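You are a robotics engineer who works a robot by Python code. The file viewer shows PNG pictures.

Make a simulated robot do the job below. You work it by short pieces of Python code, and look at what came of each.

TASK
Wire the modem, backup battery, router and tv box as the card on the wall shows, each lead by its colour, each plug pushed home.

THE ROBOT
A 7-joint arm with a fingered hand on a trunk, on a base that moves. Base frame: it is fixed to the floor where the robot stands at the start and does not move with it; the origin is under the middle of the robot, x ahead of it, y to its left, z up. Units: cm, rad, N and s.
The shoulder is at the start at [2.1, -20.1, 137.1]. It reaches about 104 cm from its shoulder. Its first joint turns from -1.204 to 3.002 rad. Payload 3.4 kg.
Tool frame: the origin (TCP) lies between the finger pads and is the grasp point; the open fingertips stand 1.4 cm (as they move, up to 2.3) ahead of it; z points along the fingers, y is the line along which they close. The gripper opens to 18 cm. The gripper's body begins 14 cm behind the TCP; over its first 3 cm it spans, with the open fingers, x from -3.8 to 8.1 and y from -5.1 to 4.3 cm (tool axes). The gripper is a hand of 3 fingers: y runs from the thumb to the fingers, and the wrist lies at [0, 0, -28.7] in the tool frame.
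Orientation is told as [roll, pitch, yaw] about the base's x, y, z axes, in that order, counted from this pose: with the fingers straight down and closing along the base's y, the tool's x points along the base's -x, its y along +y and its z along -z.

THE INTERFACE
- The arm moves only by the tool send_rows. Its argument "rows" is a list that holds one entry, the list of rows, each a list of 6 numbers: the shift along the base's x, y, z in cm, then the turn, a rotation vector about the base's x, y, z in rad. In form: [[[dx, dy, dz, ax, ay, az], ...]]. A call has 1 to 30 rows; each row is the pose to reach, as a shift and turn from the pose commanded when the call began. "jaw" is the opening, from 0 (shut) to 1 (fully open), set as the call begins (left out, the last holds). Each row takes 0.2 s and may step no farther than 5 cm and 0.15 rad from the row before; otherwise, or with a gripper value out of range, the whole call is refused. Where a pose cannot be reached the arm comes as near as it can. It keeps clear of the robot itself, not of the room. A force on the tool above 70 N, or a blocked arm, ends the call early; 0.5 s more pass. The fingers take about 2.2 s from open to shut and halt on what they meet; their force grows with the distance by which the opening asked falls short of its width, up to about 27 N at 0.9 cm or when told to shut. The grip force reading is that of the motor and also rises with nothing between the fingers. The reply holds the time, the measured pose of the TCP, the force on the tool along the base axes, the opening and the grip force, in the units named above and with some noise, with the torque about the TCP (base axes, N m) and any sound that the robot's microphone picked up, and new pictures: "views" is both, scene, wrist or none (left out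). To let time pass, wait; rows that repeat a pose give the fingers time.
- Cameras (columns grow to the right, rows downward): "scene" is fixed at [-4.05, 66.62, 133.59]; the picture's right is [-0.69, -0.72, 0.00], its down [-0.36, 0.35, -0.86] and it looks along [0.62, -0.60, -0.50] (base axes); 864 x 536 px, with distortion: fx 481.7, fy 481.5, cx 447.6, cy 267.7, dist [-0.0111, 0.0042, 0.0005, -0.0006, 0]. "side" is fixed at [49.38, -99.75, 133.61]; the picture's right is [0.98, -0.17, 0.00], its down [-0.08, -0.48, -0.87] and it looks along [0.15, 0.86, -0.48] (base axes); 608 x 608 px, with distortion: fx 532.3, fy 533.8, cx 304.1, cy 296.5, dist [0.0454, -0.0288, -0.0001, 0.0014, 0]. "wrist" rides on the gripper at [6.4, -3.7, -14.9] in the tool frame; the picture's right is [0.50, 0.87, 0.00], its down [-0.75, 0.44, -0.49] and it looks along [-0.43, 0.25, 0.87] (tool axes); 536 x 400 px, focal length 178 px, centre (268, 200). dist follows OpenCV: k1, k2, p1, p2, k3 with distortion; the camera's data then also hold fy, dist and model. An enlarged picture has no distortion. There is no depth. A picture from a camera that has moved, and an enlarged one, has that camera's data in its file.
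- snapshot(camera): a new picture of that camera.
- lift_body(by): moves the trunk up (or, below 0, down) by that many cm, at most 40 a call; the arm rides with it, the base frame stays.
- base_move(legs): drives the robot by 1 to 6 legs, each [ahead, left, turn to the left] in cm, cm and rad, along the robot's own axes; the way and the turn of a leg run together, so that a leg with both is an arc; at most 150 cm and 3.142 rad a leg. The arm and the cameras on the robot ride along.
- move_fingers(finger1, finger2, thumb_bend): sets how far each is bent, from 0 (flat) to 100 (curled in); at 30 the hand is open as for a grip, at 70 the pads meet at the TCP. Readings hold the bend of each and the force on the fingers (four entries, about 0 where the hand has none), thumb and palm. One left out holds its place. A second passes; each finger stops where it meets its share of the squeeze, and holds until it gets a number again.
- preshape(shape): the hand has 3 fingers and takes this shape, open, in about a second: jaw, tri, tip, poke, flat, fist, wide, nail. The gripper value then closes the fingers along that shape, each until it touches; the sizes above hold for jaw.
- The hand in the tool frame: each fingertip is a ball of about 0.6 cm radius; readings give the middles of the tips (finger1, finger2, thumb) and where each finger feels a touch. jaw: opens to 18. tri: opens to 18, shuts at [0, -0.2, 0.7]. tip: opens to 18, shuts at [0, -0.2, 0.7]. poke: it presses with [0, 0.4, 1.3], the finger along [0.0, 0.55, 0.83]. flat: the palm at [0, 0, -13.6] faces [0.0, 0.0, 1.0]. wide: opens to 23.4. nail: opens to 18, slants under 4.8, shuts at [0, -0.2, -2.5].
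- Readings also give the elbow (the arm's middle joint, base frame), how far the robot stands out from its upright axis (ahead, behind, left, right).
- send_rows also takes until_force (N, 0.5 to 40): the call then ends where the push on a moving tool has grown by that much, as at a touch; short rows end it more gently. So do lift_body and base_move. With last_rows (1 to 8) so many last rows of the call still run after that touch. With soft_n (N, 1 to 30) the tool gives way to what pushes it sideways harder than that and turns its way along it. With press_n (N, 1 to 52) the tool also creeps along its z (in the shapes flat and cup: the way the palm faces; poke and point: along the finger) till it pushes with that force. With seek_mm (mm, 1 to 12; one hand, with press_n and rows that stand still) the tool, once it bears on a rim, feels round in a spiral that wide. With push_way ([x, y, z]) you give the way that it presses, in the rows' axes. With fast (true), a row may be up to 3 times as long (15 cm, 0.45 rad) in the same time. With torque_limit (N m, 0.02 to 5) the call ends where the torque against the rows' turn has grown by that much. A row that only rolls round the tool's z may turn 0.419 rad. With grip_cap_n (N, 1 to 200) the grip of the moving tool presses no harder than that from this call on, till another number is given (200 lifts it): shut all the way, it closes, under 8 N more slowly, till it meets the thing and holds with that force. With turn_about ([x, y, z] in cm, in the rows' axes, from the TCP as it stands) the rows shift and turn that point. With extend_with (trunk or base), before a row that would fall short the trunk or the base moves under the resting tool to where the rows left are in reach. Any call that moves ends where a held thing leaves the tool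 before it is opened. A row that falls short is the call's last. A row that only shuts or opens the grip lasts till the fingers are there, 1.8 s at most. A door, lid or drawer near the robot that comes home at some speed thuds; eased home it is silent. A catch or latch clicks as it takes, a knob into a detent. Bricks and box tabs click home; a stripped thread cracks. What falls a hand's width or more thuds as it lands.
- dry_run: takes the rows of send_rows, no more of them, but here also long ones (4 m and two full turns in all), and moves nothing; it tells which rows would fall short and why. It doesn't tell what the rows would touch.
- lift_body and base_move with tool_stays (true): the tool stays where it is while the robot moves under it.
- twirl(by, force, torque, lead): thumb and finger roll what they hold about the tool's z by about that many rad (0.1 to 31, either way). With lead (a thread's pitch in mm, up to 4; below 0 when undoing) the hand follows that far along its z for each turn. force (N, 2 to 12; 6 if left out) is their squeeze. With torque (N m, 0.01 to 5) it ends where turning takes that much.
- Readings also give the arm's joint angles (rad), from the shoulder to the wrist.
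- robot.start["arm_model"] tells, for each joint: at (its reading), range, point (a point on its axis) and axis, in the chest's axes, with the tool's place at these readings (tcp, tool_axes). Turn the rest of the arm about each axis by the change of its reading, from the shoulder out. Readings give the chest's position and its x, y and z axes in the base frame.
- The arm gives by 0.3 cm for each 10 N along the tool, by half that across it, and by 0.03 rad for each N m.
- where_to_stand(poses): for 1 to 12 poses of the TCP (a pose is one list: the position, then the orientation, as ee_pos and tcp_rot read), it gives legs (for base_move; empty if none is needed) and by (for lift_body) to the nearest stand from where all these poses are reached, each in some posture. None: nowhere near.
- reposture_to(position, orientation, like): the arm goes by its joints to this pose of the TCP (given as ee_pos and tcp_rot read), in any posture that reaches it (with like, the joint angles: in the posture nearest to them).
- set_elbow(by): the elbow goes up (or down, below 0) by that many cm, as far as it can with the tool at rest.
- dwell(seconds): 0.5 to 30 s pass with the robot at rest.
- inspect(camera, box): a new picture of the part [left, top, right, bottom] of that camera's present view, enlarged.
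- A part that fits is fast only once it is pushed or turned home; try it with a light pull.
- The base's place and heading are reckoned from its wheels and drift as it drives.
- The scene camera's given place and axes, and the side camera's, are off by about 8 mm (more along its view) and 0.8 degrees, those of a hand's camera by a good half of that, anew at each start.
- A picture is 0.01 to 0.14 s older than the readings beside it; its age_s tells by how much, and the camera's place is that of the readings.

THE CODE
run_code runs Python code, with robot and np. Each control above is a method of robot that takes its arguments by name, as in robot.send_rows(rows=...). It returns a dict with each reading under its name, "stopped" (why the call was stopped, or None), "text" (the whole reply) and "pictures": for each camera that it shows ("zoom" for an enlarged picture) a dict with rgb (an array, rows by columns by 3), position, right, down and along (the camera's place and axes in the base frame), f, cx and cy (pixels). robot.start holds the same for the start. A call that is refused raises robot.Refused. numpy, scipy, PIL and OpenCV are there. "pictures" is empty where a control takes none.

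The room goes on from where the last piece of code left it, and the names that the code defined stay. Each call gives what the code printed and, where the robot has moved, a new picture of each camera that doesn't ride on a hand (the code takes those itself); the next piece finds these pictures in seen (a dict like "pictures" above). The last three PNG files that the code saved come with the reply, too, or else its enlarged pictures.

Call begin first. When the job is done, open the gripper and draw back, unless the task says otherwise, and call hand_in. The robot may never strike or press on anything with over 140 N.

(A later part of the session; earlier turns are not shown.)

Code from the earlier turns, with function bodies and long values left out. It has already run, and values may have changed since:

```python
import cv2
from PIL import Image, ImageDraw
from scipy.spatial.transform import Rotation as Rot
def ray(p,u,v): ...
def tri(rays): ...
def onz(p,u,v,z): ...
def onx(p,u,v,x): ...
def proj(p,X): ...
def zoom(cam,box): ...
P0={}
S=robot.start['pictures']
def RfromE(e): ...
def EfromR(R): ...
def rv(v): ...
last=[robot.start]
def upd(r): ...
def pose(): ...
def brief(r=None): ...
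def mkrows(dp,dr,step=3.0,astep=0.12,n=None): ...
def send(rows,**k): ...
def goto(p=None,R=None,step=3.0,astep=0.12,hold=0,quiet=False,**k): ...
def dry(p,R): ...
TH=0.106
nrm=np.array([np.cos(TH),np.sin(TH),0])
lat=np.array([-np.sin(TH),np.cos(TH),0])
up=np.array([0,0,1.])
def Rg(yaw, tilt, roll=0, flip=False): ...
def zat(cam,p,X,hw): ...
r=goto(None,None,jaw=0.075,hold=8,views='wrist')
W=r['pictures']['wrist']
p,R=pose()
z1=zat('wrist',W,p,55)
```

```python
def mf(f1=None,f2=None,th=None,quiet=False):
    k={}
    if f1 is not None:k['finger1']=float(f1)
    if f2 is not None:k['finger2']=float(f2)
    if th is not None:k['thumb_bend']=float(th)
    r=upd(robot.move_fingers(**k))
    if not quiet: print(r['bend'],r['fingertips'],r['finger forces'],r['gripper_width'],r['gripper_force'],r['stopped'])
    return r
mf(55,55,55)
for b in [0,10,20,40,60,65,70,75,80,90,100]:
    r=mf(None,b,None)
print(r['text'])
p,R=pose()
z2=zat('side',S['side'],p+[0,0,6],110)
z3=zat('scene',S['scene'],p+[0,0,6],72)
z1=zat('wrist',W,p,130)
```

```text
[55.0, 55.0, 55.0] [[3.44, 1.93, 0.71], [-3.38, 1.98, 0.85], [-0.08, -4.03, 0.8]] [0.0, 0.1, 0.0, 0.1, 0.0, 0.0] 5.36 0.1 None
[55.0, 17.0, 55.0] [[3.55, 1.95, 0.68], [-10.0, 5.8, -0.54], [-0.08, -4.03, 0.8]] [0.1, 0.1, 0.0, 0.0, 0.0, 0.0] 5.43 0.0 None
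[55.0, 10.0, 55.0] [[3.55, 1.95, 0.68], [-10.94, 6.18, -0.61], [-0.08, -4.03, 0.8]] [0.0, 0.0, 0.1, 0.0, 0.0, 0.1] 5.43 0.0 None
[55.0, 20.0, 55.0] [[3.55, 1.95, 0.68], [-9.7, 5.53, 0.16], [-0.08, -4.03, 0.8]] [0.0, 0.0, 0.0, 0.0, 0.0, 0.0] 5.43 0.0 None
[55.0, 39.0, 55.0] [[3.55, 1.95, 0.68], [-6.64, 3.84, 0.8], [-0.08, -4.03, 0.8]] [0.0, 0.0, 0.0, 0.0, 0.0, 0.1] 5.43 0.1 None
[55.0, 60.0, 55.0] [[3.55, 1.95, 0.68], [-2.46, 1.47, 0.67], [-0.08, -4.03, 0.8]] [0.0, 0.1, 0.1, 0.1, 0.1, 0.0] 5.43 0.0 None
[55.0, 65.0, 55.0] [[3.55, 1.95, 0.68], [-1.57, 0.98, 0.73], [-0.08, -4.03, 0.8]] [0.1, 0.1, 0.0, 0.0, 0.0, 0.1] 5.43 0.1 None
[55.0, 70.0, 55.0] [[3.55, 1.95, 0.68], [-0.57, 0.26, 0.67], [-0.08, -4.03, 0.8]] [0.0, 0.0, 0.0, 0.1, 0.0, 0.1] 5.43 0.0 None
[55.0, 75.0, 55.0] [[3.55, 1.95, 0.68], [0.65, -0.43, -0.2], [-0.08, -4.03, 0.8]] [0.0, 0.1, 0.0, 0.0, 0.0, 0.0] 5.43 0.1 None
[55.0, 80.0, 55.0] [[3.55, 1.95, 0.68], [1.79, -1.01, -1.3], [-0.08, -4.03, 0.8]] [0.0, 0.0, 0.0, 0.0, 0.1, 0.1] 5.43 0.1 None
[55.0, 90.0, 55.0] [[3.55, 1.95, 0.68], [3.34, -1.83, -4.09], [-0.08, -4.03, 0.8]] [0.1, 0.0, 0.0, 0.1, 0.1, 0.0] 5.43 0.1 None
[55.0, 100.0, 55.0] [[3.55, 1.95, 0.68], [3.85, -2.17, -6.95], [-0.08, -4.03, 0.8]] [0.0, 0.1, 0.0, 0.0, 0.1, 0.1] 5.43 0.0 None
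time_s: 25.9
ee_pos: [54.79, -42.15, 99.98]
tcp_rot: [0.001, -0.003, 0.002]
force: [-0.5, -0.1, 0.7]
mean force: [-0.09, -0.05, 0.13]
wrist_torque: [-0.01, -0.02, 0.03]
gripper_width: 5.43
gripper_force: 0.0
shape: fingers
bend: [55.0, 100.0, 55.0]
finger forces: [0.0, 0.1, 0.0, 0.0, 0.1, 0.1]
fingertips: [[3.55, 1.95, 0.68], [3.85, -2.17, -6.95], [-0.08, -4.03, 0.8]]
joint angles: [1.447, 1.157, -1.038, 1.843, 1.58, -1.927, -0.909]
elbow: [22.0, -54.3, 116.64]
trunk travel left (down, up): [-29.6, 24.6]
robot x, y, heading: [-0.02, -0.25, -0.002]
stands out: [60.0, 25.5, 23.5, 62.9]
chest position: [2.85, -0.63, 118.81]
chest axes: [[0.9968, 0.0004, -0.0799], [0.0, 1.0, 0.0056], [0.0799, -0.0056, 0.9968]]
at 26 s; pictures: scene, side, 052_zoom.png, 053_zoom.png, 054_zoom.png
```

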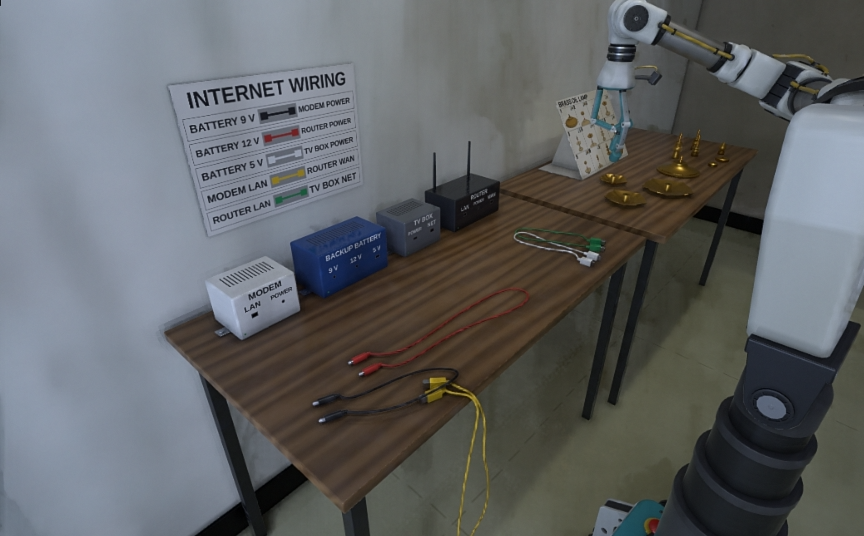

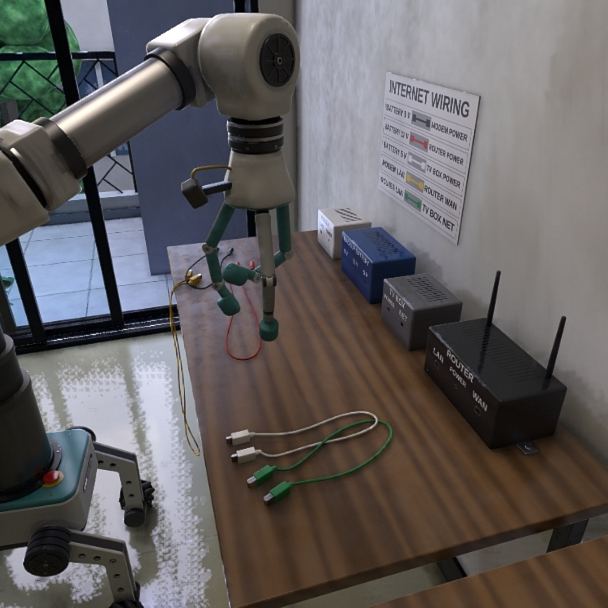

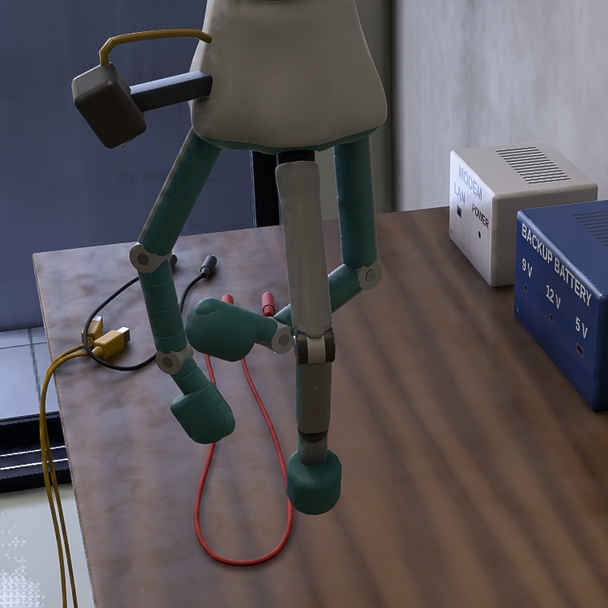

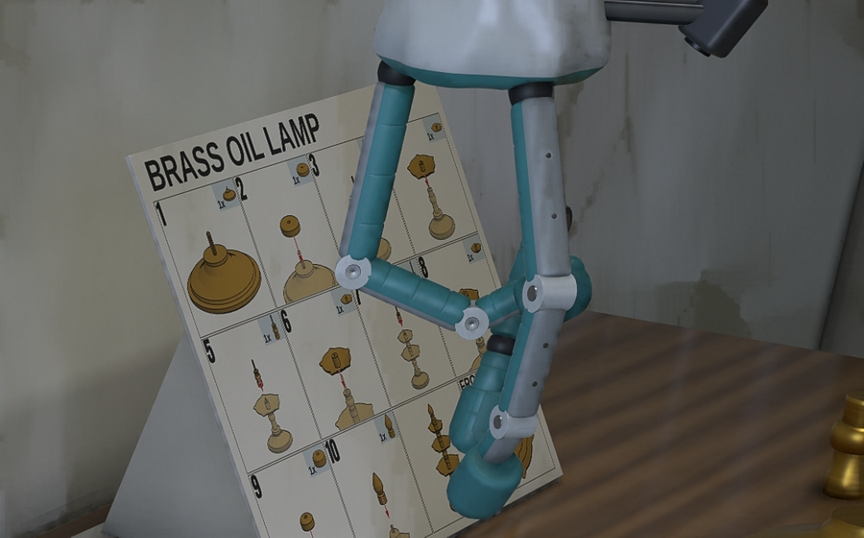

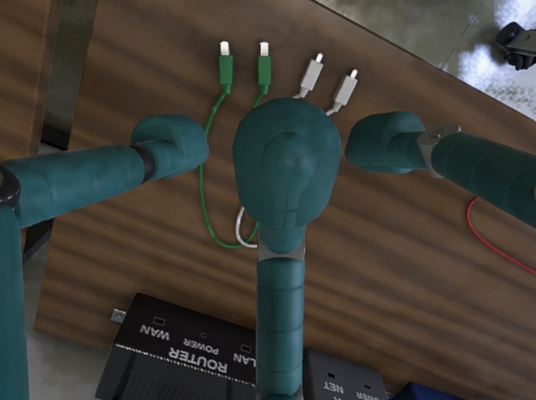

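```python
mf(None,55,None);mf(None,55,None)
mf(100,None,None);mf(100,None,None)
mf(None,66,66)
p,R=pose()
z2=zat('side',S['side'],p+[0,0,6],110)
z3=zat('scene',S['scene'],p+[0,0,6],72)
z1=zat('wrist',W,p,90)
r=mf(None,75,75);r=mf(None,75,75);print(r['text'])
mf(None,60,60)
```

```text
[55.0, 74.0, 55.0] [[3.55, 1.95, 0.68], [-0.34, 0.23, -1.57], [-0.08, -4.03, 0.8]] [0.1, 0.0, 0.0, 0.0, 0.0, 0.0] 5.43 0.1 None
[55.0, 55.0, 55.0] [[3.55, 1.95, 0.68], [-3.43, 2.05, 0.66], [-0.08, -4.03, 0.8]] [0.0, 0.0, 0.0, 0.1, 0.0, 0.0] 5.43 0.1 None
[86.0, 55.0, 55.0] [[-3.17, -1.77, -2.65], [-3.43, 2.05, 0.66], [-0.08, -4.03, 0.8]] [0.0, 0.0, 0.1, 0.0, 0.0, 0.0] 3.71 0.0 None
[99.0, 55.0, 55.0] [[-3.76, -2.23, -6.73], [-3.43, 2.05, 0.66], [-0.08, -4.03, 0.8]] [0.1, 0.0, 0.1, 0.0, 0.0, 0.1] 7.08 0.0 None
[100.0, 66.0, 66.0] [[-3.84, -2.2, -7.01], [-1.33, 0.84, 0.7], [0.06, -1.6, 0.77]] [0.0, 0.1, 0.1, 0.0, 0.1, 0.0] 7.11 0.1 None
[100.0, 71.0, 72.0] [[-3.84, -2.2, -7.01], [0.0, 0.55, 0.32], [-0.02, -0.16, 0.46]] [0.0, 0.0, 0.0, 0.0, 0.0, 0.1] 7.19 0.0 None
[100.0, 71.0, 72.0] [[-3.84, -2.2, -7.01], [0.0, 0.55, 0.32], [-0.02, -0.16, 0.46]] [0.0, 0.0, 0.0, 0.0, 0.0, 0.0] 7.19 0.0 None
time_s: 34.3
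ee_pos: [54.79, -42.15, 99.98]
tcp_rot: [0.001, -0.003, 0.002]
force: [0.2, -0.2, 0.2]
mean force: [-0.04, -0.09, -0.28]
wrist_torque: [-0.05, 0.0, -0.04]
gripper_width: 7.19
gripper_force: 0.0
shape: fingers
bend: [100.0, 71.0, 72.0]
finger forces: [0.0, 0.0, 0.0, 0.0, 0.0, 0.0]
fingertips: [[-3.84, -2.2, -7.01], [0.0, 0.55, 0.32], [-0.02, -0.16, 0.46]]
joint angles: [1.447, 1.157, -1.038, 1.843, 1.58, -1.927, -0.909]
elbow: [22.0, -54.3, 116.64]
trunk travel left (down, up): [-29.6, 24.6]
robot x, y, heading: [-0.02, -0.25, -0.002]
stands out: [60.6, 25.5, 23.5, 62.9]
chest position: [2.85, -0.63, 118.81]
chest axes: [[0.9968, 0.0004, -0.0799], [0.0, 1.0, 0.0056], [0.0799, -0.0056, 0.9968]]
[100.0, 60.0, 60.0] [[-3.84, -2.2, -7.01], [-2.59, 1.55, 0.89], [0.01, -2.7, 0.71]] [0.1, 0.0, 0.1, 0.0, 0.0, 0.0] 7.11 0.1 None
at 35 s; pictures: scene, side, 061_zoom.png, 062_zoom.png, 063_zoom.png
```

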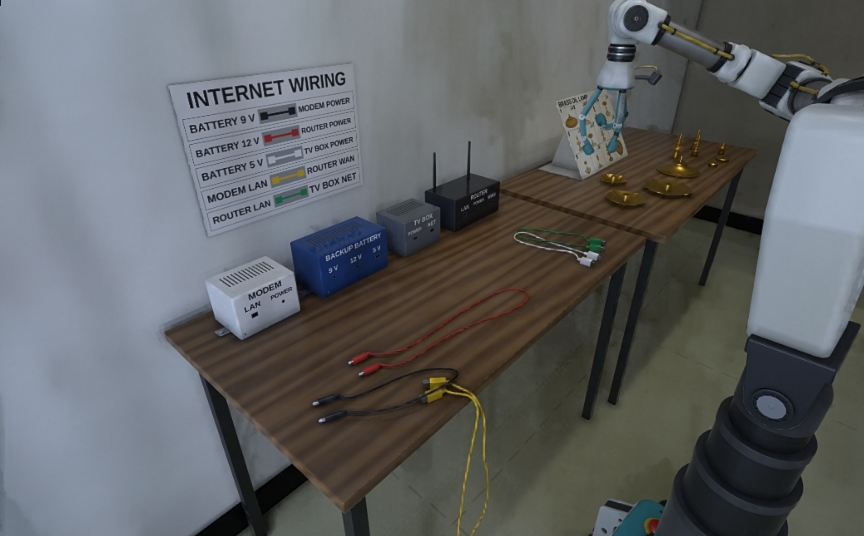

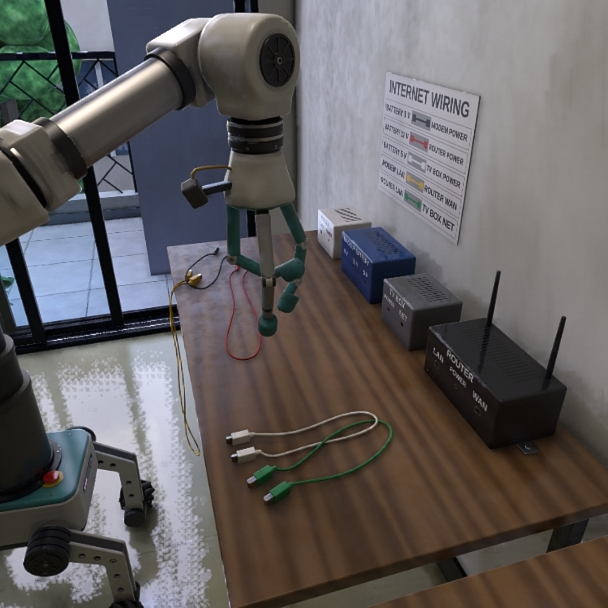

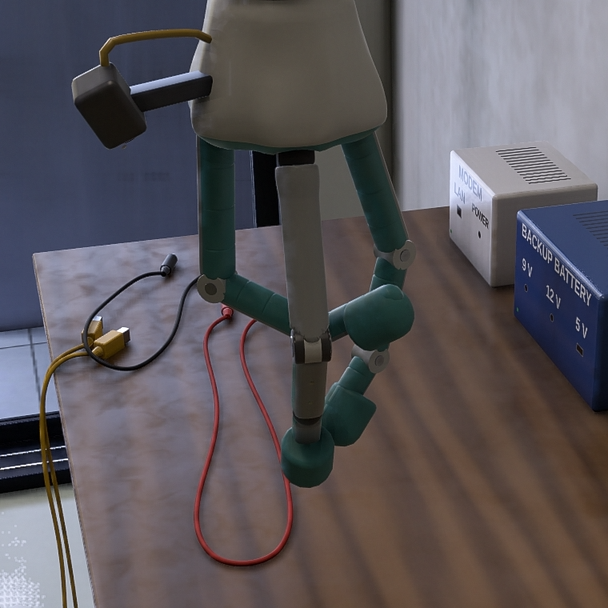

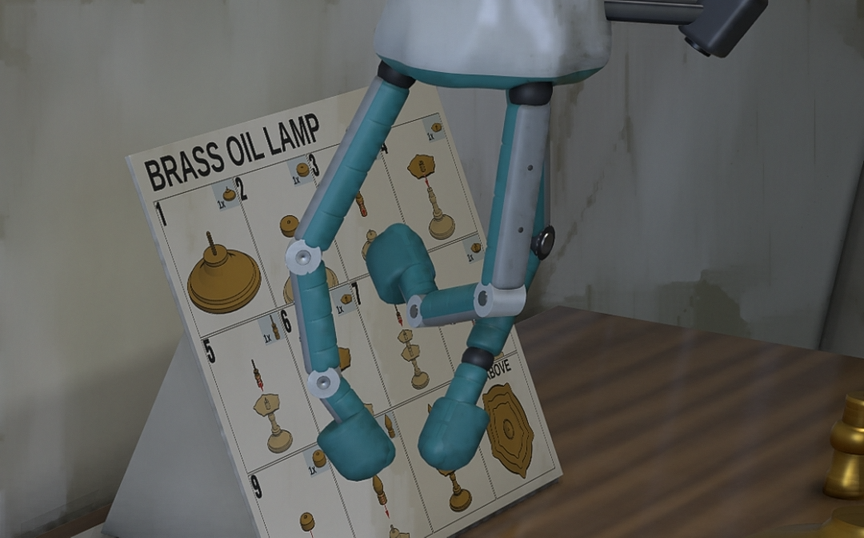

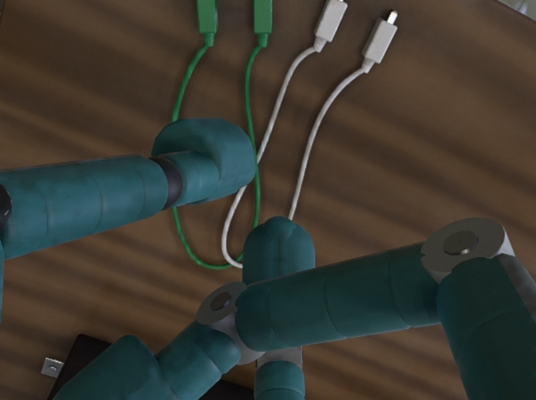

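```python
ft=np.array([-0.866,-0.5,0]);lt=np.array([-0.5,0.866,0]);ut=np.array([0,0,-1.])
RB=np.array([ft,lt,ut]);u_,_,v_=np.linalg.svd(RB);RB=u_@v_
def Rp(yaw,tilt=0.45,roll=0): return rv([0,0,yaw])@rv([roll,0,0])@rv([0,-tilt,0])@RB
def pinch_t(w): return 0.5*(w/2+0.6)/0.866*ft+np.array([0,0,0.75])
def tcp_for(X,R,w=1.2): return np.array(X,float)-R@pinch_t(w)
poses=[]
for k in ['modemLAN','b12','rWAN']:
    R=Rp(TH);poses.append(list(tcp_for(P0[k]-1.5*nrm,R))+list(EfromR(R)))
for X,h in [([48.5,41,72],1.4),([43,28,72],1.0),([58,30,72],1.5),([51,-34,72],3.3),([55,-47,72],3.7)]:
    R=Rp(h);poses.append(list(tcp_for(X,R))+list(EfromR(R)))
print(robot.where_to_stand(poses=poses)['text'])
for q in poses: print(np.array(q),robot.where_to_stand(poses=[q])['text'].replace('\n',' '))
```

```text
legs: [[22.5, 15.0, 0.0]]
by: 0.0
[76.91 39.9  76.53 -0.24 -0.39  0.68] legs: [[22.5, 15.0, 0.0]] by: 0.0
[79.76 13.59 76.44 -0.24 -0.39  0.68] legs: [[15.0, 0.0, 0.0]] by: 0.0
[ 85.4  -39.89  76.43  -0.24  -0.39   0.68] legs: [[15.0, 0.0, 0.0]] by: 0.0
[48.34 40.06 72.37 -0.24 -0.39  1.97] legs: [] by: -20.0
[42.49 27.2  72.37 -0.24 -0.39  1.57] legs: [] by: 0.0
[57.93 29.05 72.37 -0.24 -0.39  2.07] legs: [] by: -20.0
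[ 51.94 -33.85  72.37  -0.24  -0.39  -2.41] legs: [] by: -10.0
[ 55.81 -46.5   72.37  -0.24  -0.39  -2.01] legs: [] by: -20.0
at 35 s; pictures: scene, side
```

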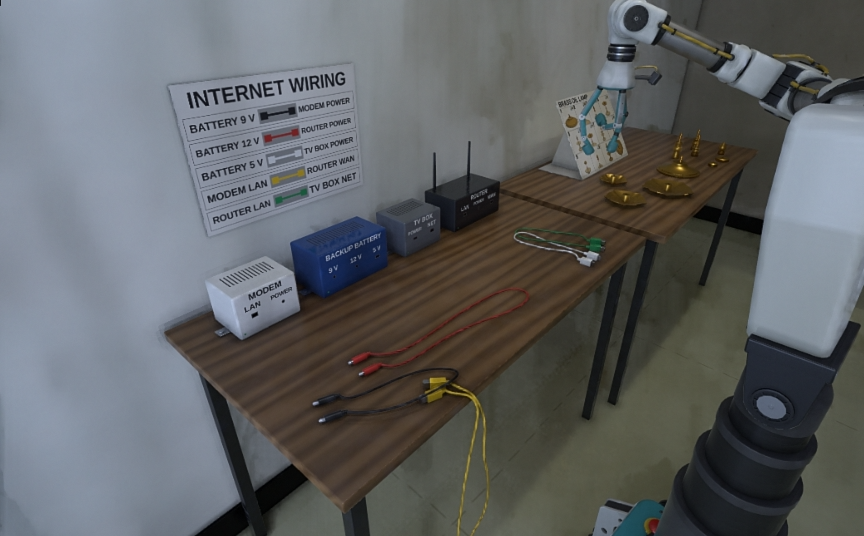

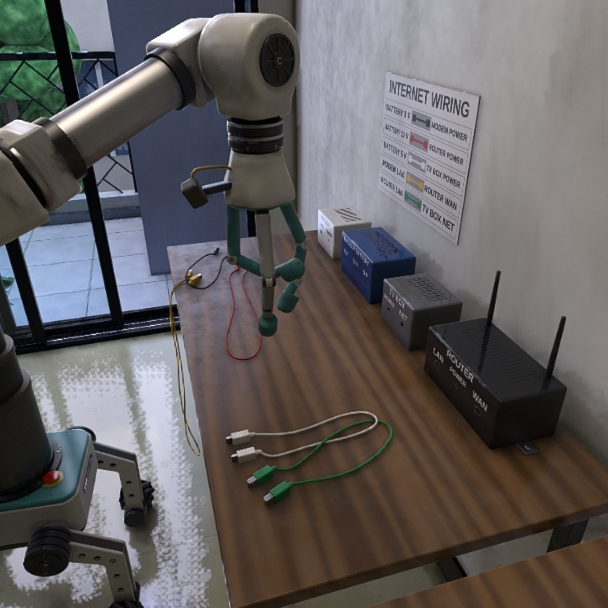

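```python
r=upd(robot.lift_body(by=-10));print(r['text'])
AM=robot.start['arm_model']
from scipy.optimize import least_squares
def fk(q,cp,cR):
    Rr=np.eye(3);t=np.zeros(3);pts=[]
    for i in range(7):
        a=np.array(AM['axis'][i]);a=a/np.linalg.norm(a);P=np.array(AM['point'][i])
        pts.append(cp+cR@(Rr@P+t))
        Ri=rv(a*(q[i]-AM['at'][i]));t=t+Rr@(P-Ri@P);Rr=Rr@Ri
    return cp+cR@(Rr@np.array(AM['tcp'])+t),cR@Rr@np.array(AM['tool_axes']).T,pts
def chest(r=None):
    r=r or last[0];return np.array(r['chest position']),np.array(r['chest axes']).T
cp,cR=chest();a,b,_=fk(r['joint angles'],cp,cR);print(a,EfromR(b))
LO=np.array(AM['range'])[:,0];HI=np.array(AM['range'])[:,1]
def ik(p,R,cp,cR,q0):
    def f(q):
        a,b,_=fk(q,cp,cR);return np.r_[a-p,30*Rot.from_matrix(b@R.T).as_rotvec(),0.02*(q-q0)]
    s=least_squares(f,np.clip(q0,LO+.05,HI-.05),bounds=(LO+.03,HI-.03),max_nfev=60)
    return s.x,np.linalg.norm(s.fun[:6])
for off in [(8,12),(12,14)]:
    print(off)
    for q in poses:
        x,e=ik(np.array(q[:3]),RfromE(q[3:]),cp+[off[0],off[1],0],cR,np.array(r['joint angles']))
        print(np.array(q[:3]),x,round(e,2),fk(x,cp+[off[0],off[1],0],cR)[2][3])
```

```text
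time_s: 37.3
ee_pos: [54.76, -42.15, 90.24]
tcp_rot: [0.003, -0.005, 0.001]
force: [-0.4, 0.5, 1.2]
wrist_torque: [-0.01, 0.03, -0.01]
gripper_width: 7.12
gripper_force: 0.2
shape: fingers
bend: [100.0, 60.0, 60.0]
finger forces: [0.1, 0.0, 0.0, 0.0, 0.0, 0.0]
fingertips: [[-3.84, -2.2, -7.01], [-2.59, 1.55, 0.89], [0.01, -2.92, 0.71]]
joint angles: [1.333, 1.189, -0.738, 1.967, 1.574, -2.019, -0.862]
elbow: [23.66, -55.01, 103.93]
trunk travel left (down, up): [-19.6, 34.6]
robot x, y, heading: [0.0, -0.25, -0.002]
stands out: [61.6, 25.5, 23.5, 63.9]
chest position: [6.26, -0.66, 108.94]
chest axes: [[0.9797, 0.0011, -0.2004], [0.0, 1.0, 0.0057], [0.2004, -0.0056, 0.9797]]
[ 54.65 -41.42  90.68] [-0.01 -0.01  0.  ]
(8, 12)
[76.91 39.9  76.53] [ 1.56 -0.23 -1.58  1.24  0.92 -1.46 -0.7 ] 0.0 [ 51.98   4.07 101.09]
[79.76 13.59 76.44] [ 1.5   0.42 -1.49  1.8   0.9  -1.47 -0.81] 0.0 [ 51.27 -20.63  99.27]
[ 85.4  -39.89  76.43] [ 1.23  1.01 -0.91  1.34  1.21 -1.24 -1.98] 0.0 [ 36.39 -39.2   98.78]
[48.34 40.06 72.37] [ 1.57  0.09 -1.78  2.09  1.   -1.13 -1.38] 0.0 [ 53.79  -8.15 100.48]
[42.49 27.2  72.37] [ 0.74  0.2  -1.38  2.48  0.39 -1.92 -1.39] 0.0 [ 36.43 -12.36  76.16]
[57.93 29.05 72.37] [ 1.48  0.4  -1.59  2.07  1.19 -1.14 -1.9 ] 0.0 [ 51.25 -19.76  98.13]
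[ 51.94 -33.85  72.37] [ 1.09  1.23 -0.99  1.87  1.54 -1.98  1.51] 0.0 [ 29.25 -43.21 100.31]
[ 55.81 -46.5   72.37] [ 1.06  1.2  -0.94  1.62  1.23 -1.98  0.82] 0.0 [ 29.71 -42.83  99.52]
(12, 14)
[76.91 39.9  76.53] [ 1.61 -0.14 -1.64  1.47  0.96 -1.49 -0.55] 0.0 [ 57.18   2.57 102.28]
[79.76 13.59 76.44] [ 1.51  0.51 -1.52  1.97  0.89 -1.48 -0.73] 0.0 [ 54.06 -21.89  99.79]
[ 85.4  -39.89  76.43] [ 1.09  1.11 -0.78  1.46  1.22 -1.25 -1.98] 0.0 [ 36.42 -39.33  98.4 ]
[48.34 40.06 72.37] [ 1.45  0.12 -1.73  2.22  0.9  -1.27 -1.34] 0.0 [56.49 -7.44 95.98]
[42.49 27.2  72.37] [-0.19 -0.37 -1.03  2.43 -0.51 -1.98 -2.57] 0.03 [ 8.21 10.62 75.81]
[57.93 29.05 72.37] [ 1.34  0.45 -1.49  2.21  1.09 -1.27 -1.86] 0.0 [ 52.88 -19.68  93.73]
[ 51.94 -33.85  72.37] [ 1.01  1.35 -0.96  1.96  1.57 -1.91  1.49] 0.0 [ 29.33 -42.86 102.47]
[ 55.81 -46.5   72.37] [ 0.97  1.32 -0.91  1.72  1.28 -1.92  0.82] 0.0 [ 29.81 -42.56 101.52]
at 37 s; pictures: scene, side
```

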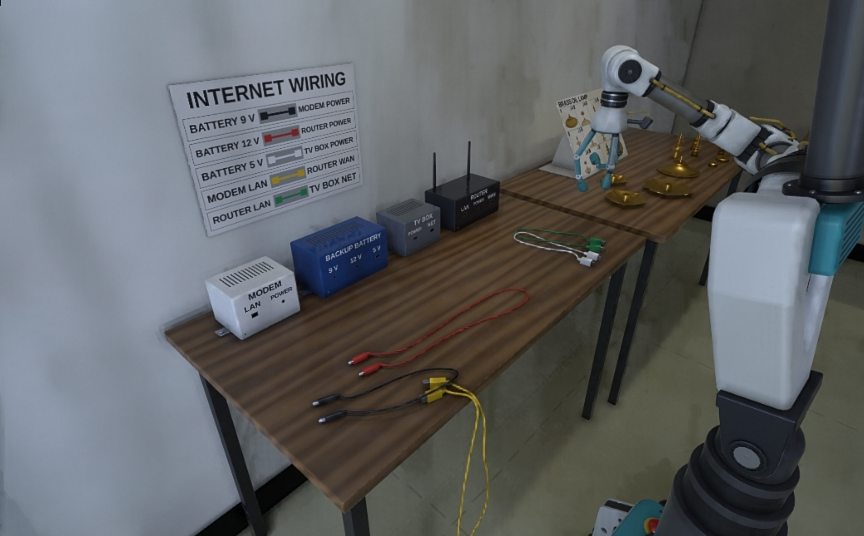

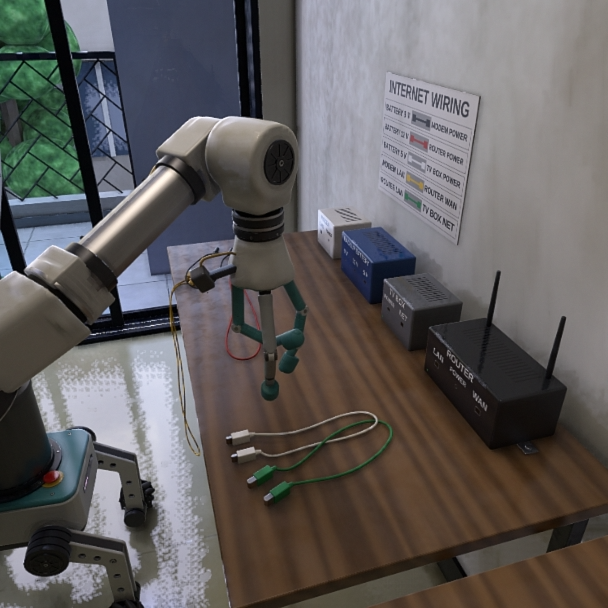

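```python
r=upd(robot.lift_body(by=4))
r=upd(robot.base_move(legs=[[6,13,0]]));print(r['text'])
```

```text
time_s: 40.8
ee_pos: [60.59, -31.03, 93.48]
tcp_rot: [0.011, -0.005, -0.004]
force: [-0.9, -1.5, 0.2]
wrist_torque: [0.11, -0.06, -0.03]
gripper_width: 7.12
gripper_force: 0.0
shape: fingers
bend: [100.0, 60.0, 60.0]
finger forces: [0.0, 0.0, 0.0, 0.1, 0.0, 0.1]
fingertips: [[-3.84, -2.2, -7.01], [-2.59, 1.55, 0.89], [0.01, -2.92, 0.71]]
joint angles: [1.312, 1.155, -0.784, 1.909, 1.543, -2.012, -0.887]
elbow: [29.1, -41.67, 107.98]
trunk travel left (down, up): [-23.5, 30.7]
robot x, y, heading: [6.02, 12.32, -0.0]
stands out: [61.7, 28.4, 26.9, 64.7]
chest position: [10.51, 10.53, 112.9]
chest axes: [[0.9894, 0.0001, -0.1451], [0.0026, 0.9998, 0.0188], [0.1451, -0.019, 0.9892]]
at 41 s; pictures: scene, side
```

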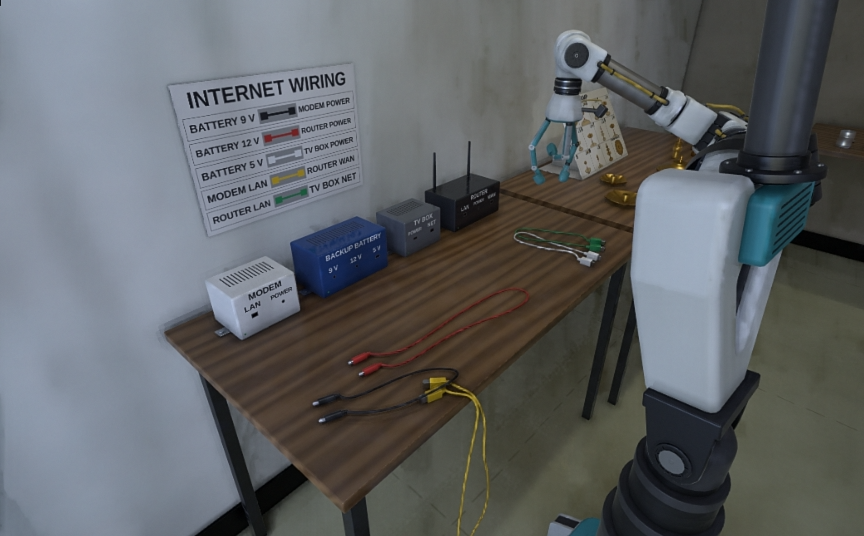

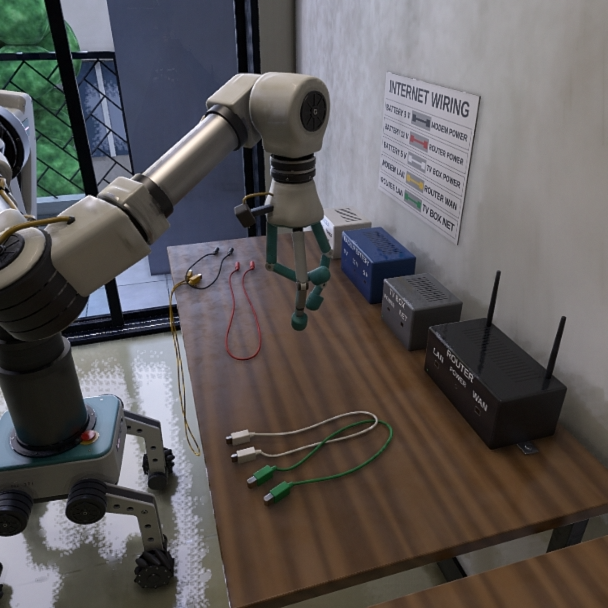

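```python
mf(60,None,None,quiet=True);mf(60,None,None,quiet=True)
r=upd(robot.preshape(shape='jaw'))
R=Rp(TH,0.6)
r=goto(P0['tvP']-14*nrm+[0,-3,8],R,hold=3,jaw=1.0,views='wrist')
print(r['joint angles'],r['elbow'])
W=r['pictures']['wrist']
Image.fromarray(W['rgb']).resize((1072,800),Image.LANCZOS).save('w.png')
def rect(p,C,ax,ay,hw,hh,s=60):
    # orthographic view of the plane through C: ax to the right, ay up; s px per cm
    xs=(np.arange(int(2*hw*s))+0.5)/s-hw;ys=hh-(np.arange(int(2*hh*s))+0.5)/s
    X=np.array(C)[None,None]+xs[None,:,None]*ax+ys[:,None,None]*ay-p['position']
    z=X@p['along'];u=p['cx']+p['f']*(X@p['right'])/z;v=p['cy']+p.get('fy',p['f'])*(X@p['down'])/z
    return cv2.remap(np.ascontiguousarray(p['rgb']),u.astype(np.float32),v.astype(np.float32),cv2.INTER_CUBIC)
ims=[]
for k in ['b5','tvP','tvN','rLAN']:
    z=zat('wrist',W,P0[k],45);ims.append(rect(z,P0[k],-lat,up,2,2))
Image.fromarray(np.hstack(ims)).save('r.png')
```

```text
t 49.3 p [70.49, -10.83, 83.8] e [-0.332, -0.513, 0.715] F [-0.1, 0.6, 0.4] w 17.98 gf 0.0 ff [0.1, 0.0, 0.0, 0.1, 0.0, 0.1] stop None
[1.089, 1.044, -1.107, 2.246, 0.766, -1.368, -1.068] [30.3, -39.3, 101.16]
at 49 s; pictures: scene, side, w.png, r.png
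```

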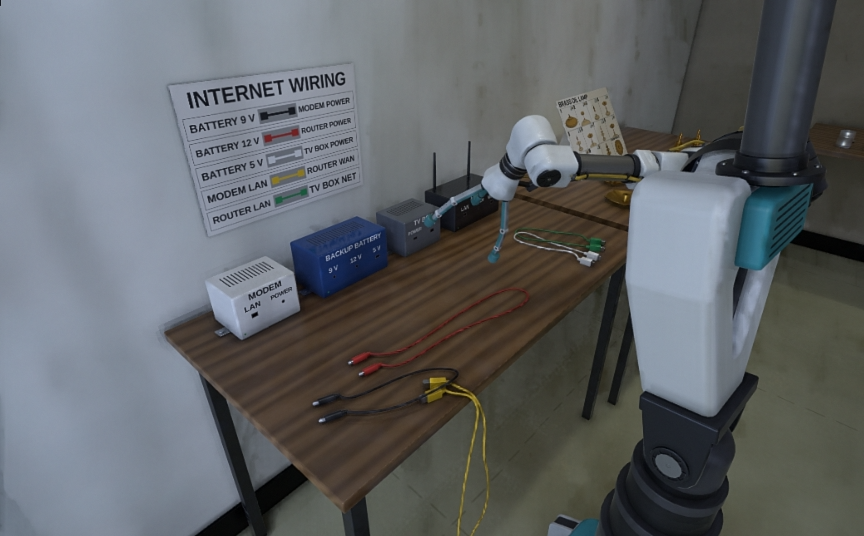

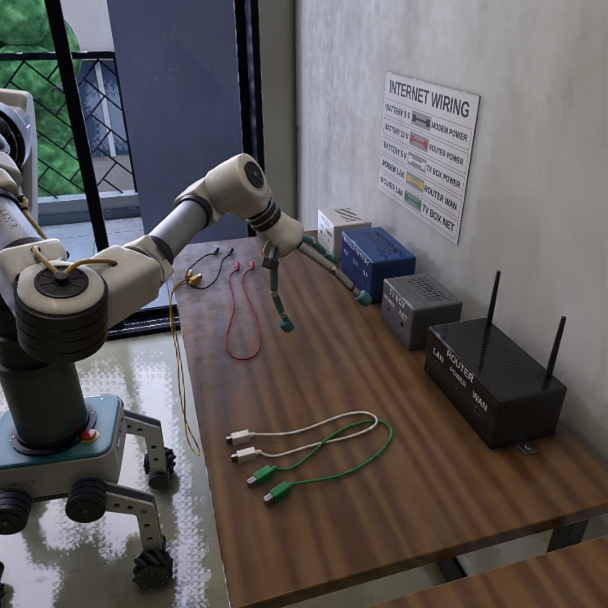

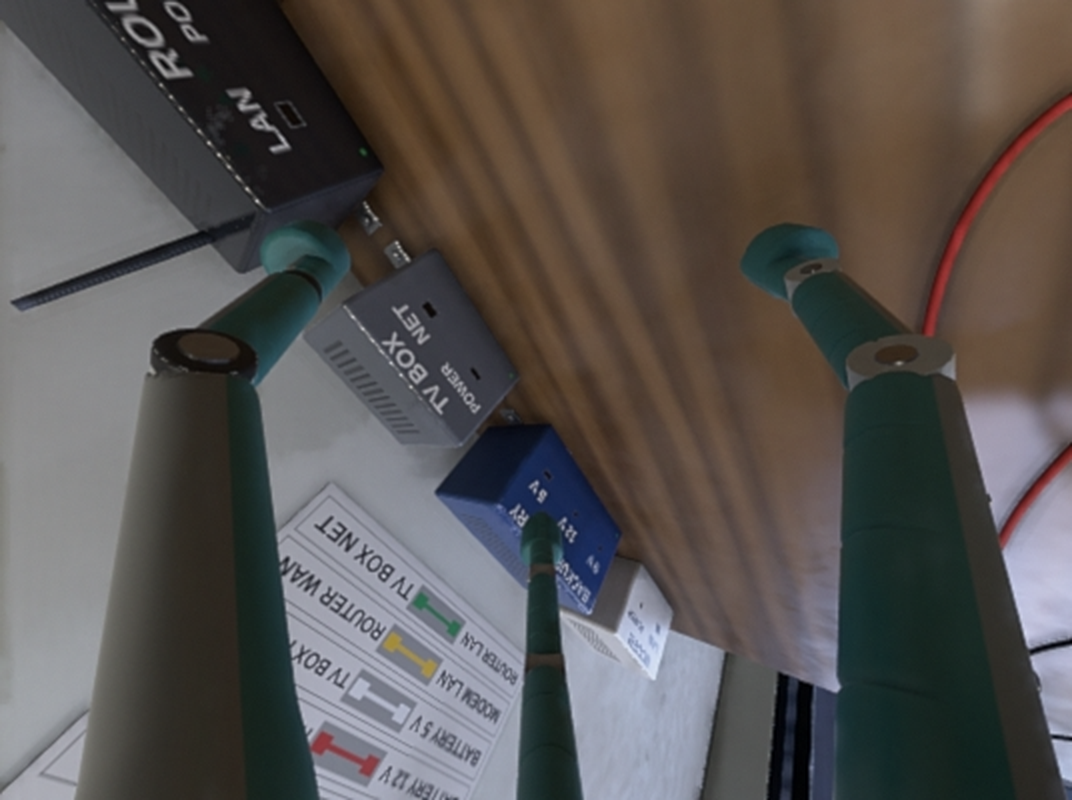

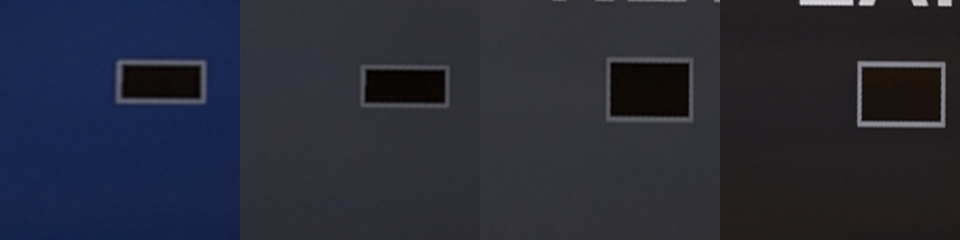

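```python
KIND={'modemLAN':'lan','modemPWR':'dc','b9':'dc','b12':'dc','b5':'usb','tvP':'usb','tvN':'lan','rLAN':'lan','rP':'dc','rWAN':'lan'}
def templ(kind,bg,s=60):
    n=int(2.0*s);m=int(1.6*s);ss=4
    x=((np.arange(n*ss)+.5)/ss-n/2)/s;y=((np.arange(m*ss)+.5)/ss-m/2)/s
    X,Y=np.meshgrid(x,y)
    if kind=='dc': d=np.hypot(X,Y)-0.31
    else: d=np.maximum(abs(X)-0.655,abs(Y)-(0.28 if kind=='usb' else 0.465))
    T=np.where(d<0,18.,np.where(d<0.08,115.,bg)).astype(np.float32)
    return cv2.GaussianBlur(cv2.resize(T,(n,m),interpolation=cv2.INTER_AREA),(0,0),1.2)
def findsock(z,C,kind,hw=2.4,hh=1.8,s=60):
    im=rect(z,C,-lat,up,hw,hh,s);g=im.astype(np.float32).mean(2)
    T=templ(kind,float(np.median(g)),s);M=cv2.matchTemplate(g,T,cv2.TM_CCOEFF_NORMED)
    j,i=np.unravel_index(M.argmax(),M.shape);di=dj=0
    if 0<i<M.shape[1]-1: di=0.5*(M[j,i-1]-M[j,i+1])/(M[j,i-1]-2*M[j,i]+M[j,i+1])
    if 0<j<M.shape[0]-1: dj=0.5*(M[j-1,i]-M[j+1,i])/(M[j-1,i]-2*M[j,i]+M[j+1,i])
    cx=i+di+T.shape[1]/2;cy=j+dj+T.shape[0]/2
    X=np.array(C)+(cx/s-hw)*(-lat)+(hh-cy/s)*up
    im=im.copy();cv2.drawMarker(im,(int(cx),int(cy)),(255,0,0),cv2.MARKER_CROSS,12,1)
    return X,float(M.max()),im
OBS=[];VIEW=[]
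Pg={k:v+np.array([0.3,-0.6,0.3]) for k,v in P0.items() if k in KIND}
def collect(maxd=42):
    r=upd(robot.dwell(seconds=0.5))
    W=robot.snapshot(camera='wrist')['pictures']['wrist'];vi=len(VIEW);VIEW.append((W,pose()));out=[]
    for k in KIND:
        d=Pg[k]-W['position']
        if d@W['along']<5 or np.linalg.norm(d)>maxd or d@nrm/np.linalg.norm(d)<0.4: continue
        u,v=proj(W,Pg[k])
        if not(25<u<511 and 20<v<380): continue
        z=zat('wrist',W,Pg[k],45);X,sc,im=findsock(z,Pg[k],KIND[k])
        out.append((k,round(sc,2)))
        if sc>0.7: OBS.append(dict(k=k,vi=vi,cam={a:b for a,b in z.items() if a!='rgb'},uv=proj(z,X),sc=sc,im=im))
    print(vi,out)
def front(y,d,z):
    return P0['b5']+lat*(y-P0['b5'][1])/lat[1]-d*nrm+up*(z-P0['b5'][2])
collect()
for y,d,z,yaw,t in [(-30,11,82,TH,0.5),(-36,10,84,TH+0.7,0.3),(-20,10,83,TH-0.6,0.3),(-5,9,82,TH+0.9,0.3),(8,10,82,TH,0.5)]:
    r=goto(front(y,d,z),Rp(yaw,t),jaw=0.55,hold=2);collect()
Image.fromarray(np.vstack([np.hstack([cv2.resize(o['im'],(144,108)) for o in (OBS+OBS)[i*7:i*7+7]]) for i in range(len(OBS)//7+1)])).save('r.png')
```

```text
0 [('b5', 0.97), ('tvP', 0.9), ('tvN', 0.96), ('rLAN', 0.95)]
t 52.0 p [75.88, -30.94, 82.0] e [-0.263, -0.433, 0.683] F [-1.5, -1.1, -0.3] w 9.83 gf 0.1 ff [0.0, 0.0, 0.0, 0.1, 0.0, 0.0] stop None
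1 [('tvP', 0.93), ('tvN', 0.28), ('rLAN', 0.98), ('rP', 0.09), ('rWAN', 0.96)]
t 54.4 p [77.52, -37.2, 84.05] e [-0.152, -0.263, 1.354] F [0.8, 0.9, -0.2] w 9.84 gf 0.0 ff [0.0, 0.1, 0.0, 0.0, 0.0, 0.0] stop None
2 [('rP', 0.07), ('rWAN', 0.97)]
t 57.7 p [75.73, -21.06, 83.0] e [-0.151, -0.256, 0.051] F [-0.4, 0.9, 0.5] w 9.84 gf 0.0 ff [0.1, 0.1, 0.1, 0.0, 0.0, 0.0] stop None
3 [('b5', 0.99), ('tvP', 0.92), ('tvN', 0.94), ('rLAN', 0.97), ('rP', 0.13), ('rWAN', 0.96)]
t 61.3 p [75.34, -6.17, 81.9] e [-0.152, -0.259, 1.542] F [0.4, -0.5, 0.2] w 9.84 gf 0.0 ff [0.0, 0.1, 0.0, 0.0, 0.1, 0.0] stop None
4 [('tvP', 0.91), ('tvN', 0.92)]
t 63.9 p [72.75, 7.18, 82.17] e [-0.268, -0.43, 0.694] F [-0.4, -0.4, 0.0] w 9.84 gf 0.0 ff [0.0, 0.1, 0.1, 0.0, 0.1, 0.0] stop None
5 [('modemPWR', 0.99), ('b9', 0.16), ('b12', 0.86), ('b5', 0.9), ('tvP', 0.84)]
at 64 s; pictures: scene, side, r.png
```

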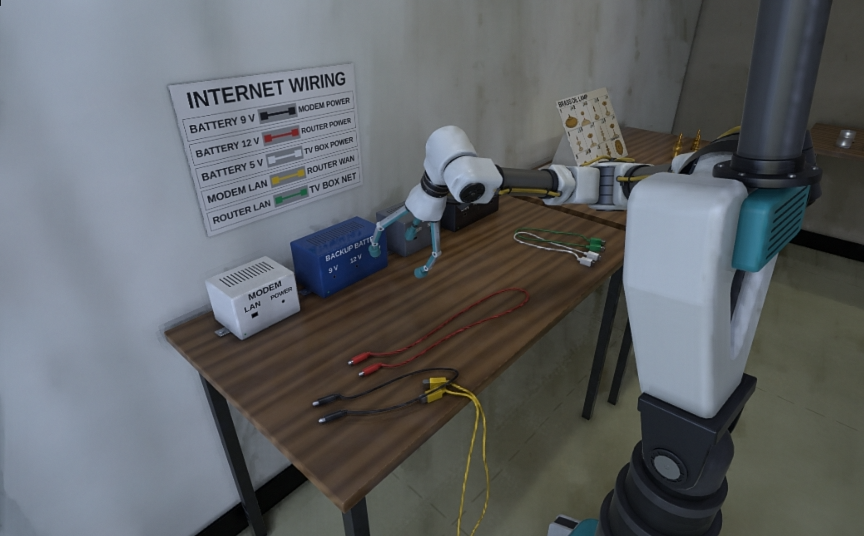

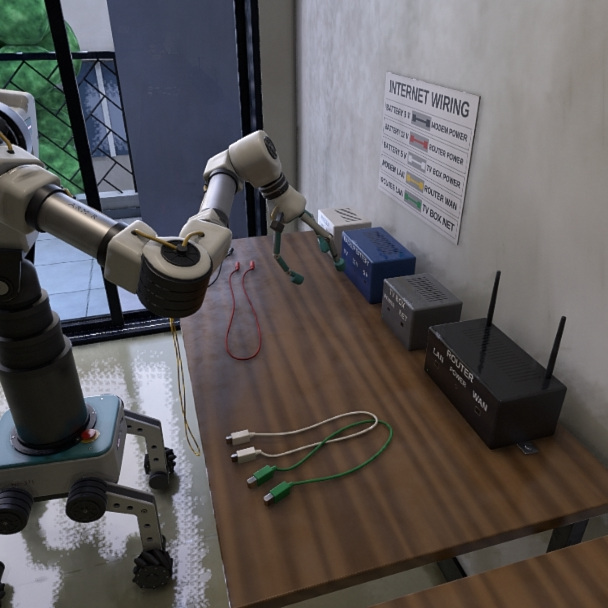

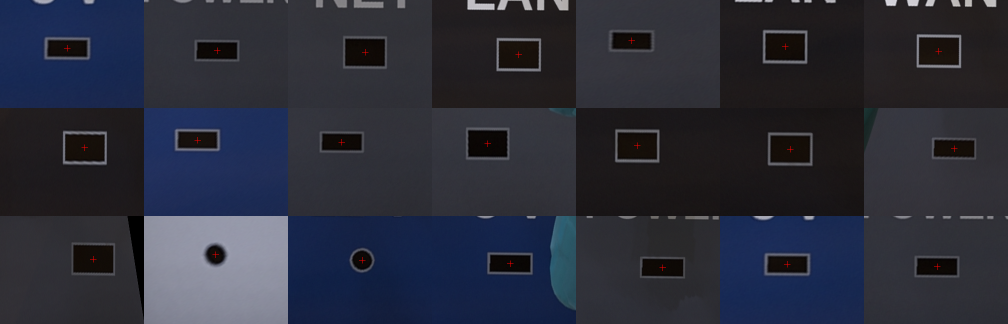

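```python
for y,d,z,yaw,t in [(14,11,84,TH-0.7,0.4),(20,9,82,TH+0.8,0.4),(26,10,82,TH,0.5),(36,10,81,TH+0.2,0.55),(36,11,84,TH+1.3,0.3),(32,10,85,TH+2.1,-0.1),(16,10,85,TH+2.1,-0.3)]:
    r=goto(front(y,d,z),Rp(yaw,t),jaw=0.55,hold=2);print(r['joint angles']);collect()
keys=list(KIND)
def fixcam(c,he):
    # correct a wrist picture's camera data by the mount error he (in camera axes)
    A=np.array([c['right'],c['down'],c['along']]).T
    A2=A@rv(he[3:6]);o=dict(c);o['position']=np.array(c['position'])+A@he[:3]
    o['right'],o['down'],o['along']=A2.T;return o
def solve():
    def f(x):
        he=x[:6];Pp=x[6:].reshape(-1,3);res=[]
        for o in OBS:
            c=fixcam(o['cam'],he);a,d=ray(c,*o['uv']);X=Pp[keys.index(o['k'])]
            res+=list(np.cross(X-a,d)/0.06)
        res+=list(he[:3]/0.5)+list(he[3:]/0.01)+list((Pp-np.array([Pg[k] for k in keys])).ravel()/2)
        return np.array(res)
    s=least_squares(f,np.r_[np.zeros(6),np.array([Pg[k] for k in keys]).ravel()],loss='soft_l1',f_scale=2)
    return s
s=solve();HE=s.x[:6];PS={k:s.x[6+3*i:9+3*i] for i,k in enumerate(keys)}
print(HE[:3],HE[3:]*57.3)
for k in keys: print(k,PS[k],PS[k]-P0[k],sum(o['k']==k for o in OBS))
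print([(o['vi'],o['k'],round(float(np.linalg.norm(s.fun[3*i:3*i+3])*0.06),2)) for i,o in enumerate(OBS)])
```

```text
t 66.1 p [71.33, 12.69, 83.99] e [-0.209, -0.335, -0.037] F [0.8, -0.4, -1.0] w 9.84 gf 0.1 ff [0.0, 0.0, 0.0, 0.0, 0.0, 0.0] stop None
[1.443, 0.255, -1.375, 1.765, 0.965, -1.916, -0.133]
6 [('modemLAN', 0.97), ('modemPWR', 0.99), ('b9', 0.87), ('b12', 0.87), ('b5', 0.9), ('tvP', 0.76), ('tvN', 0.92)]
t 69.9 p [72.52, 18.92, 82.11] e [-0.214, -0.354, 1.468] F [0.2, 0.3, -0.1] w 9.84 gf 0.1 ff [0.0, 0.0, 0.0, 0.0, 0.0, 0.0] stop None
[1.491, 0.456, -1.436, 1.805, 1.211, -1.276, -1.656]
7 [('b9', 0.87), ('b12', 0.82)]
t 72.4 p [71.0, 25.05, 81.87] e [-0.266, -0.424, 0.687] F [-0.4, 0.2, 0.3] w 9.84 gf 0.0 ff [0.0, 0.0, 0.0, 0.0, 0.0, 0.1] stop None
[1.438, 0.188, -1.51, 1.806, 0.813, -1.595, -0.628]
8 [('modemLAN', 0.2), ('modemPWR', 0.99), ('b9', 0.41), ('b12', 0.86), ('b5', 0.88)]
t 74.3 p [69.83, 35.18, 80.85] e [-0.295, -0.466, 0.9] F [0.8, -0.6, 0.3] w 9.84 gf 0.1 ff [0.1, 0.0, 0.0, 0.0, 0.0, 0.0] stop None
[1.433, 0.024, -1.566, 1.677, 0.754, -1.477, -0.735]
9 [('modemLAN', 0.99), ('modemPWR', 0.24)]
t 77.8 p [69.02, 34.59, 84.05] e [-0.153, -0.266, 1.95] F [-0.2, 0.0, -0.1] w 9.84 gf 0.0 ff [0.0, 0.1, 0.0, 0.0, 0.1, 0.0] stop None
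[1.6, 0.051, -1.449, 1.433, 1.454, -1.365, -2.133]
10 []
t 81.2 p [70.16, 31.0, 85.18] e [0.05, 0.095, 2.738] F [0.6, -0.8, 0.6] w 9.84 gf 0.1 ff [0.0, 0.0, 0.1, 0.0, 0.0, 0.1] stop None
[1.738, -0.15, -1.578, 1.176, 1.508, -1.632, -2.983]
11 []
t 83.4 p [72.09, 15.05, 84.97] e [0.151, 0.251, 2.751] F [0.3, 1.1, 0.9] w 9.84 gf 0.0 ff [0.0, 0.0, 0.0, 0.1, 0.1, 0.0] stop None
[1.772, 0.175, -1.679, 1.56, 1.407, -1.674, -2.927]
12 []
[-0.42  0.1   0.73] [-0.06  0.01 -0.55]
modemLAN [79.74 39.1  76.84] [ 0.4  -1.06  0.69] 2
modemPWR [80.52 32.66 76.92] [ 0.49 -0.98  0.74] 3
b9 [81.92 19.52 76.82] [ 0.47 -0.87  0.7 ] 2
b12 [82.67 13.11 76.85] [ 0.48 -0.73  0.79] 4
b5 [83.4   6.67 76.84] [ 0.51 -0.69  0.76] 5
tvP [84.7  -6.57 76.96] [ 0.41 -0.61  0.9 ] 6
tvN [ 85.33 -13.01  77.02] [ 0.38 -0.57  0.94] 4
rLAN [ 86.95 -27.06  76.92] [ 0.5  -0.38  0.86] 3
rP [ 87.42 -33.85  76.34] [ 0.3 -0.6  0.3] 0
rWAN [ 88.51 -39.98  76.8 ] [ 0.67 -0.34  0.75] 3
[(0, 'b5', 0.07), (0, 'tvP', 0.09), (0, 'tvN', 0.1), (0, 'rLAN', 0.1), (1, 'tvP', 0.03), (1, 'rLAN', 0.05), (1, 'rWAN', 0.07), (2, 'rWAN', 0.05), (3, 'b5', 0.07), (3, 'tvP', 0.1), (3, 'tvN', 0.12), (3, 'rLAN', 0.15), (3, 'rWAN', 0.13), (4, 'tvP', 0.02), (4, 'tvN', 0.03), (5, 'modemPWR', 0.14), (5, 'b12', 0.12), (5, 'b5', 0.09), (5, 'tvP', 0.11), (6, 'modemLAN', 0.05), (6, 'modemPWR', 0.14), (6, 'b9', 0.02), (6, 'b12', 0.1), (6, 'b5', 0.14), (6, 'tvP', 0.08), (6, 'tvN', 0.02), (7, 'b9', 0.02), (7, 'b12', 0.07), (8, 'modemPWR', 0.01), (8, 'b12', 0.11), (8, 'b5', 0.11), (9, 'modemLAN', 0.05)]
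at 84 s; pictures: scene, side, 156_zoom.png, 160_zoom.png, 161_zoom.png
```

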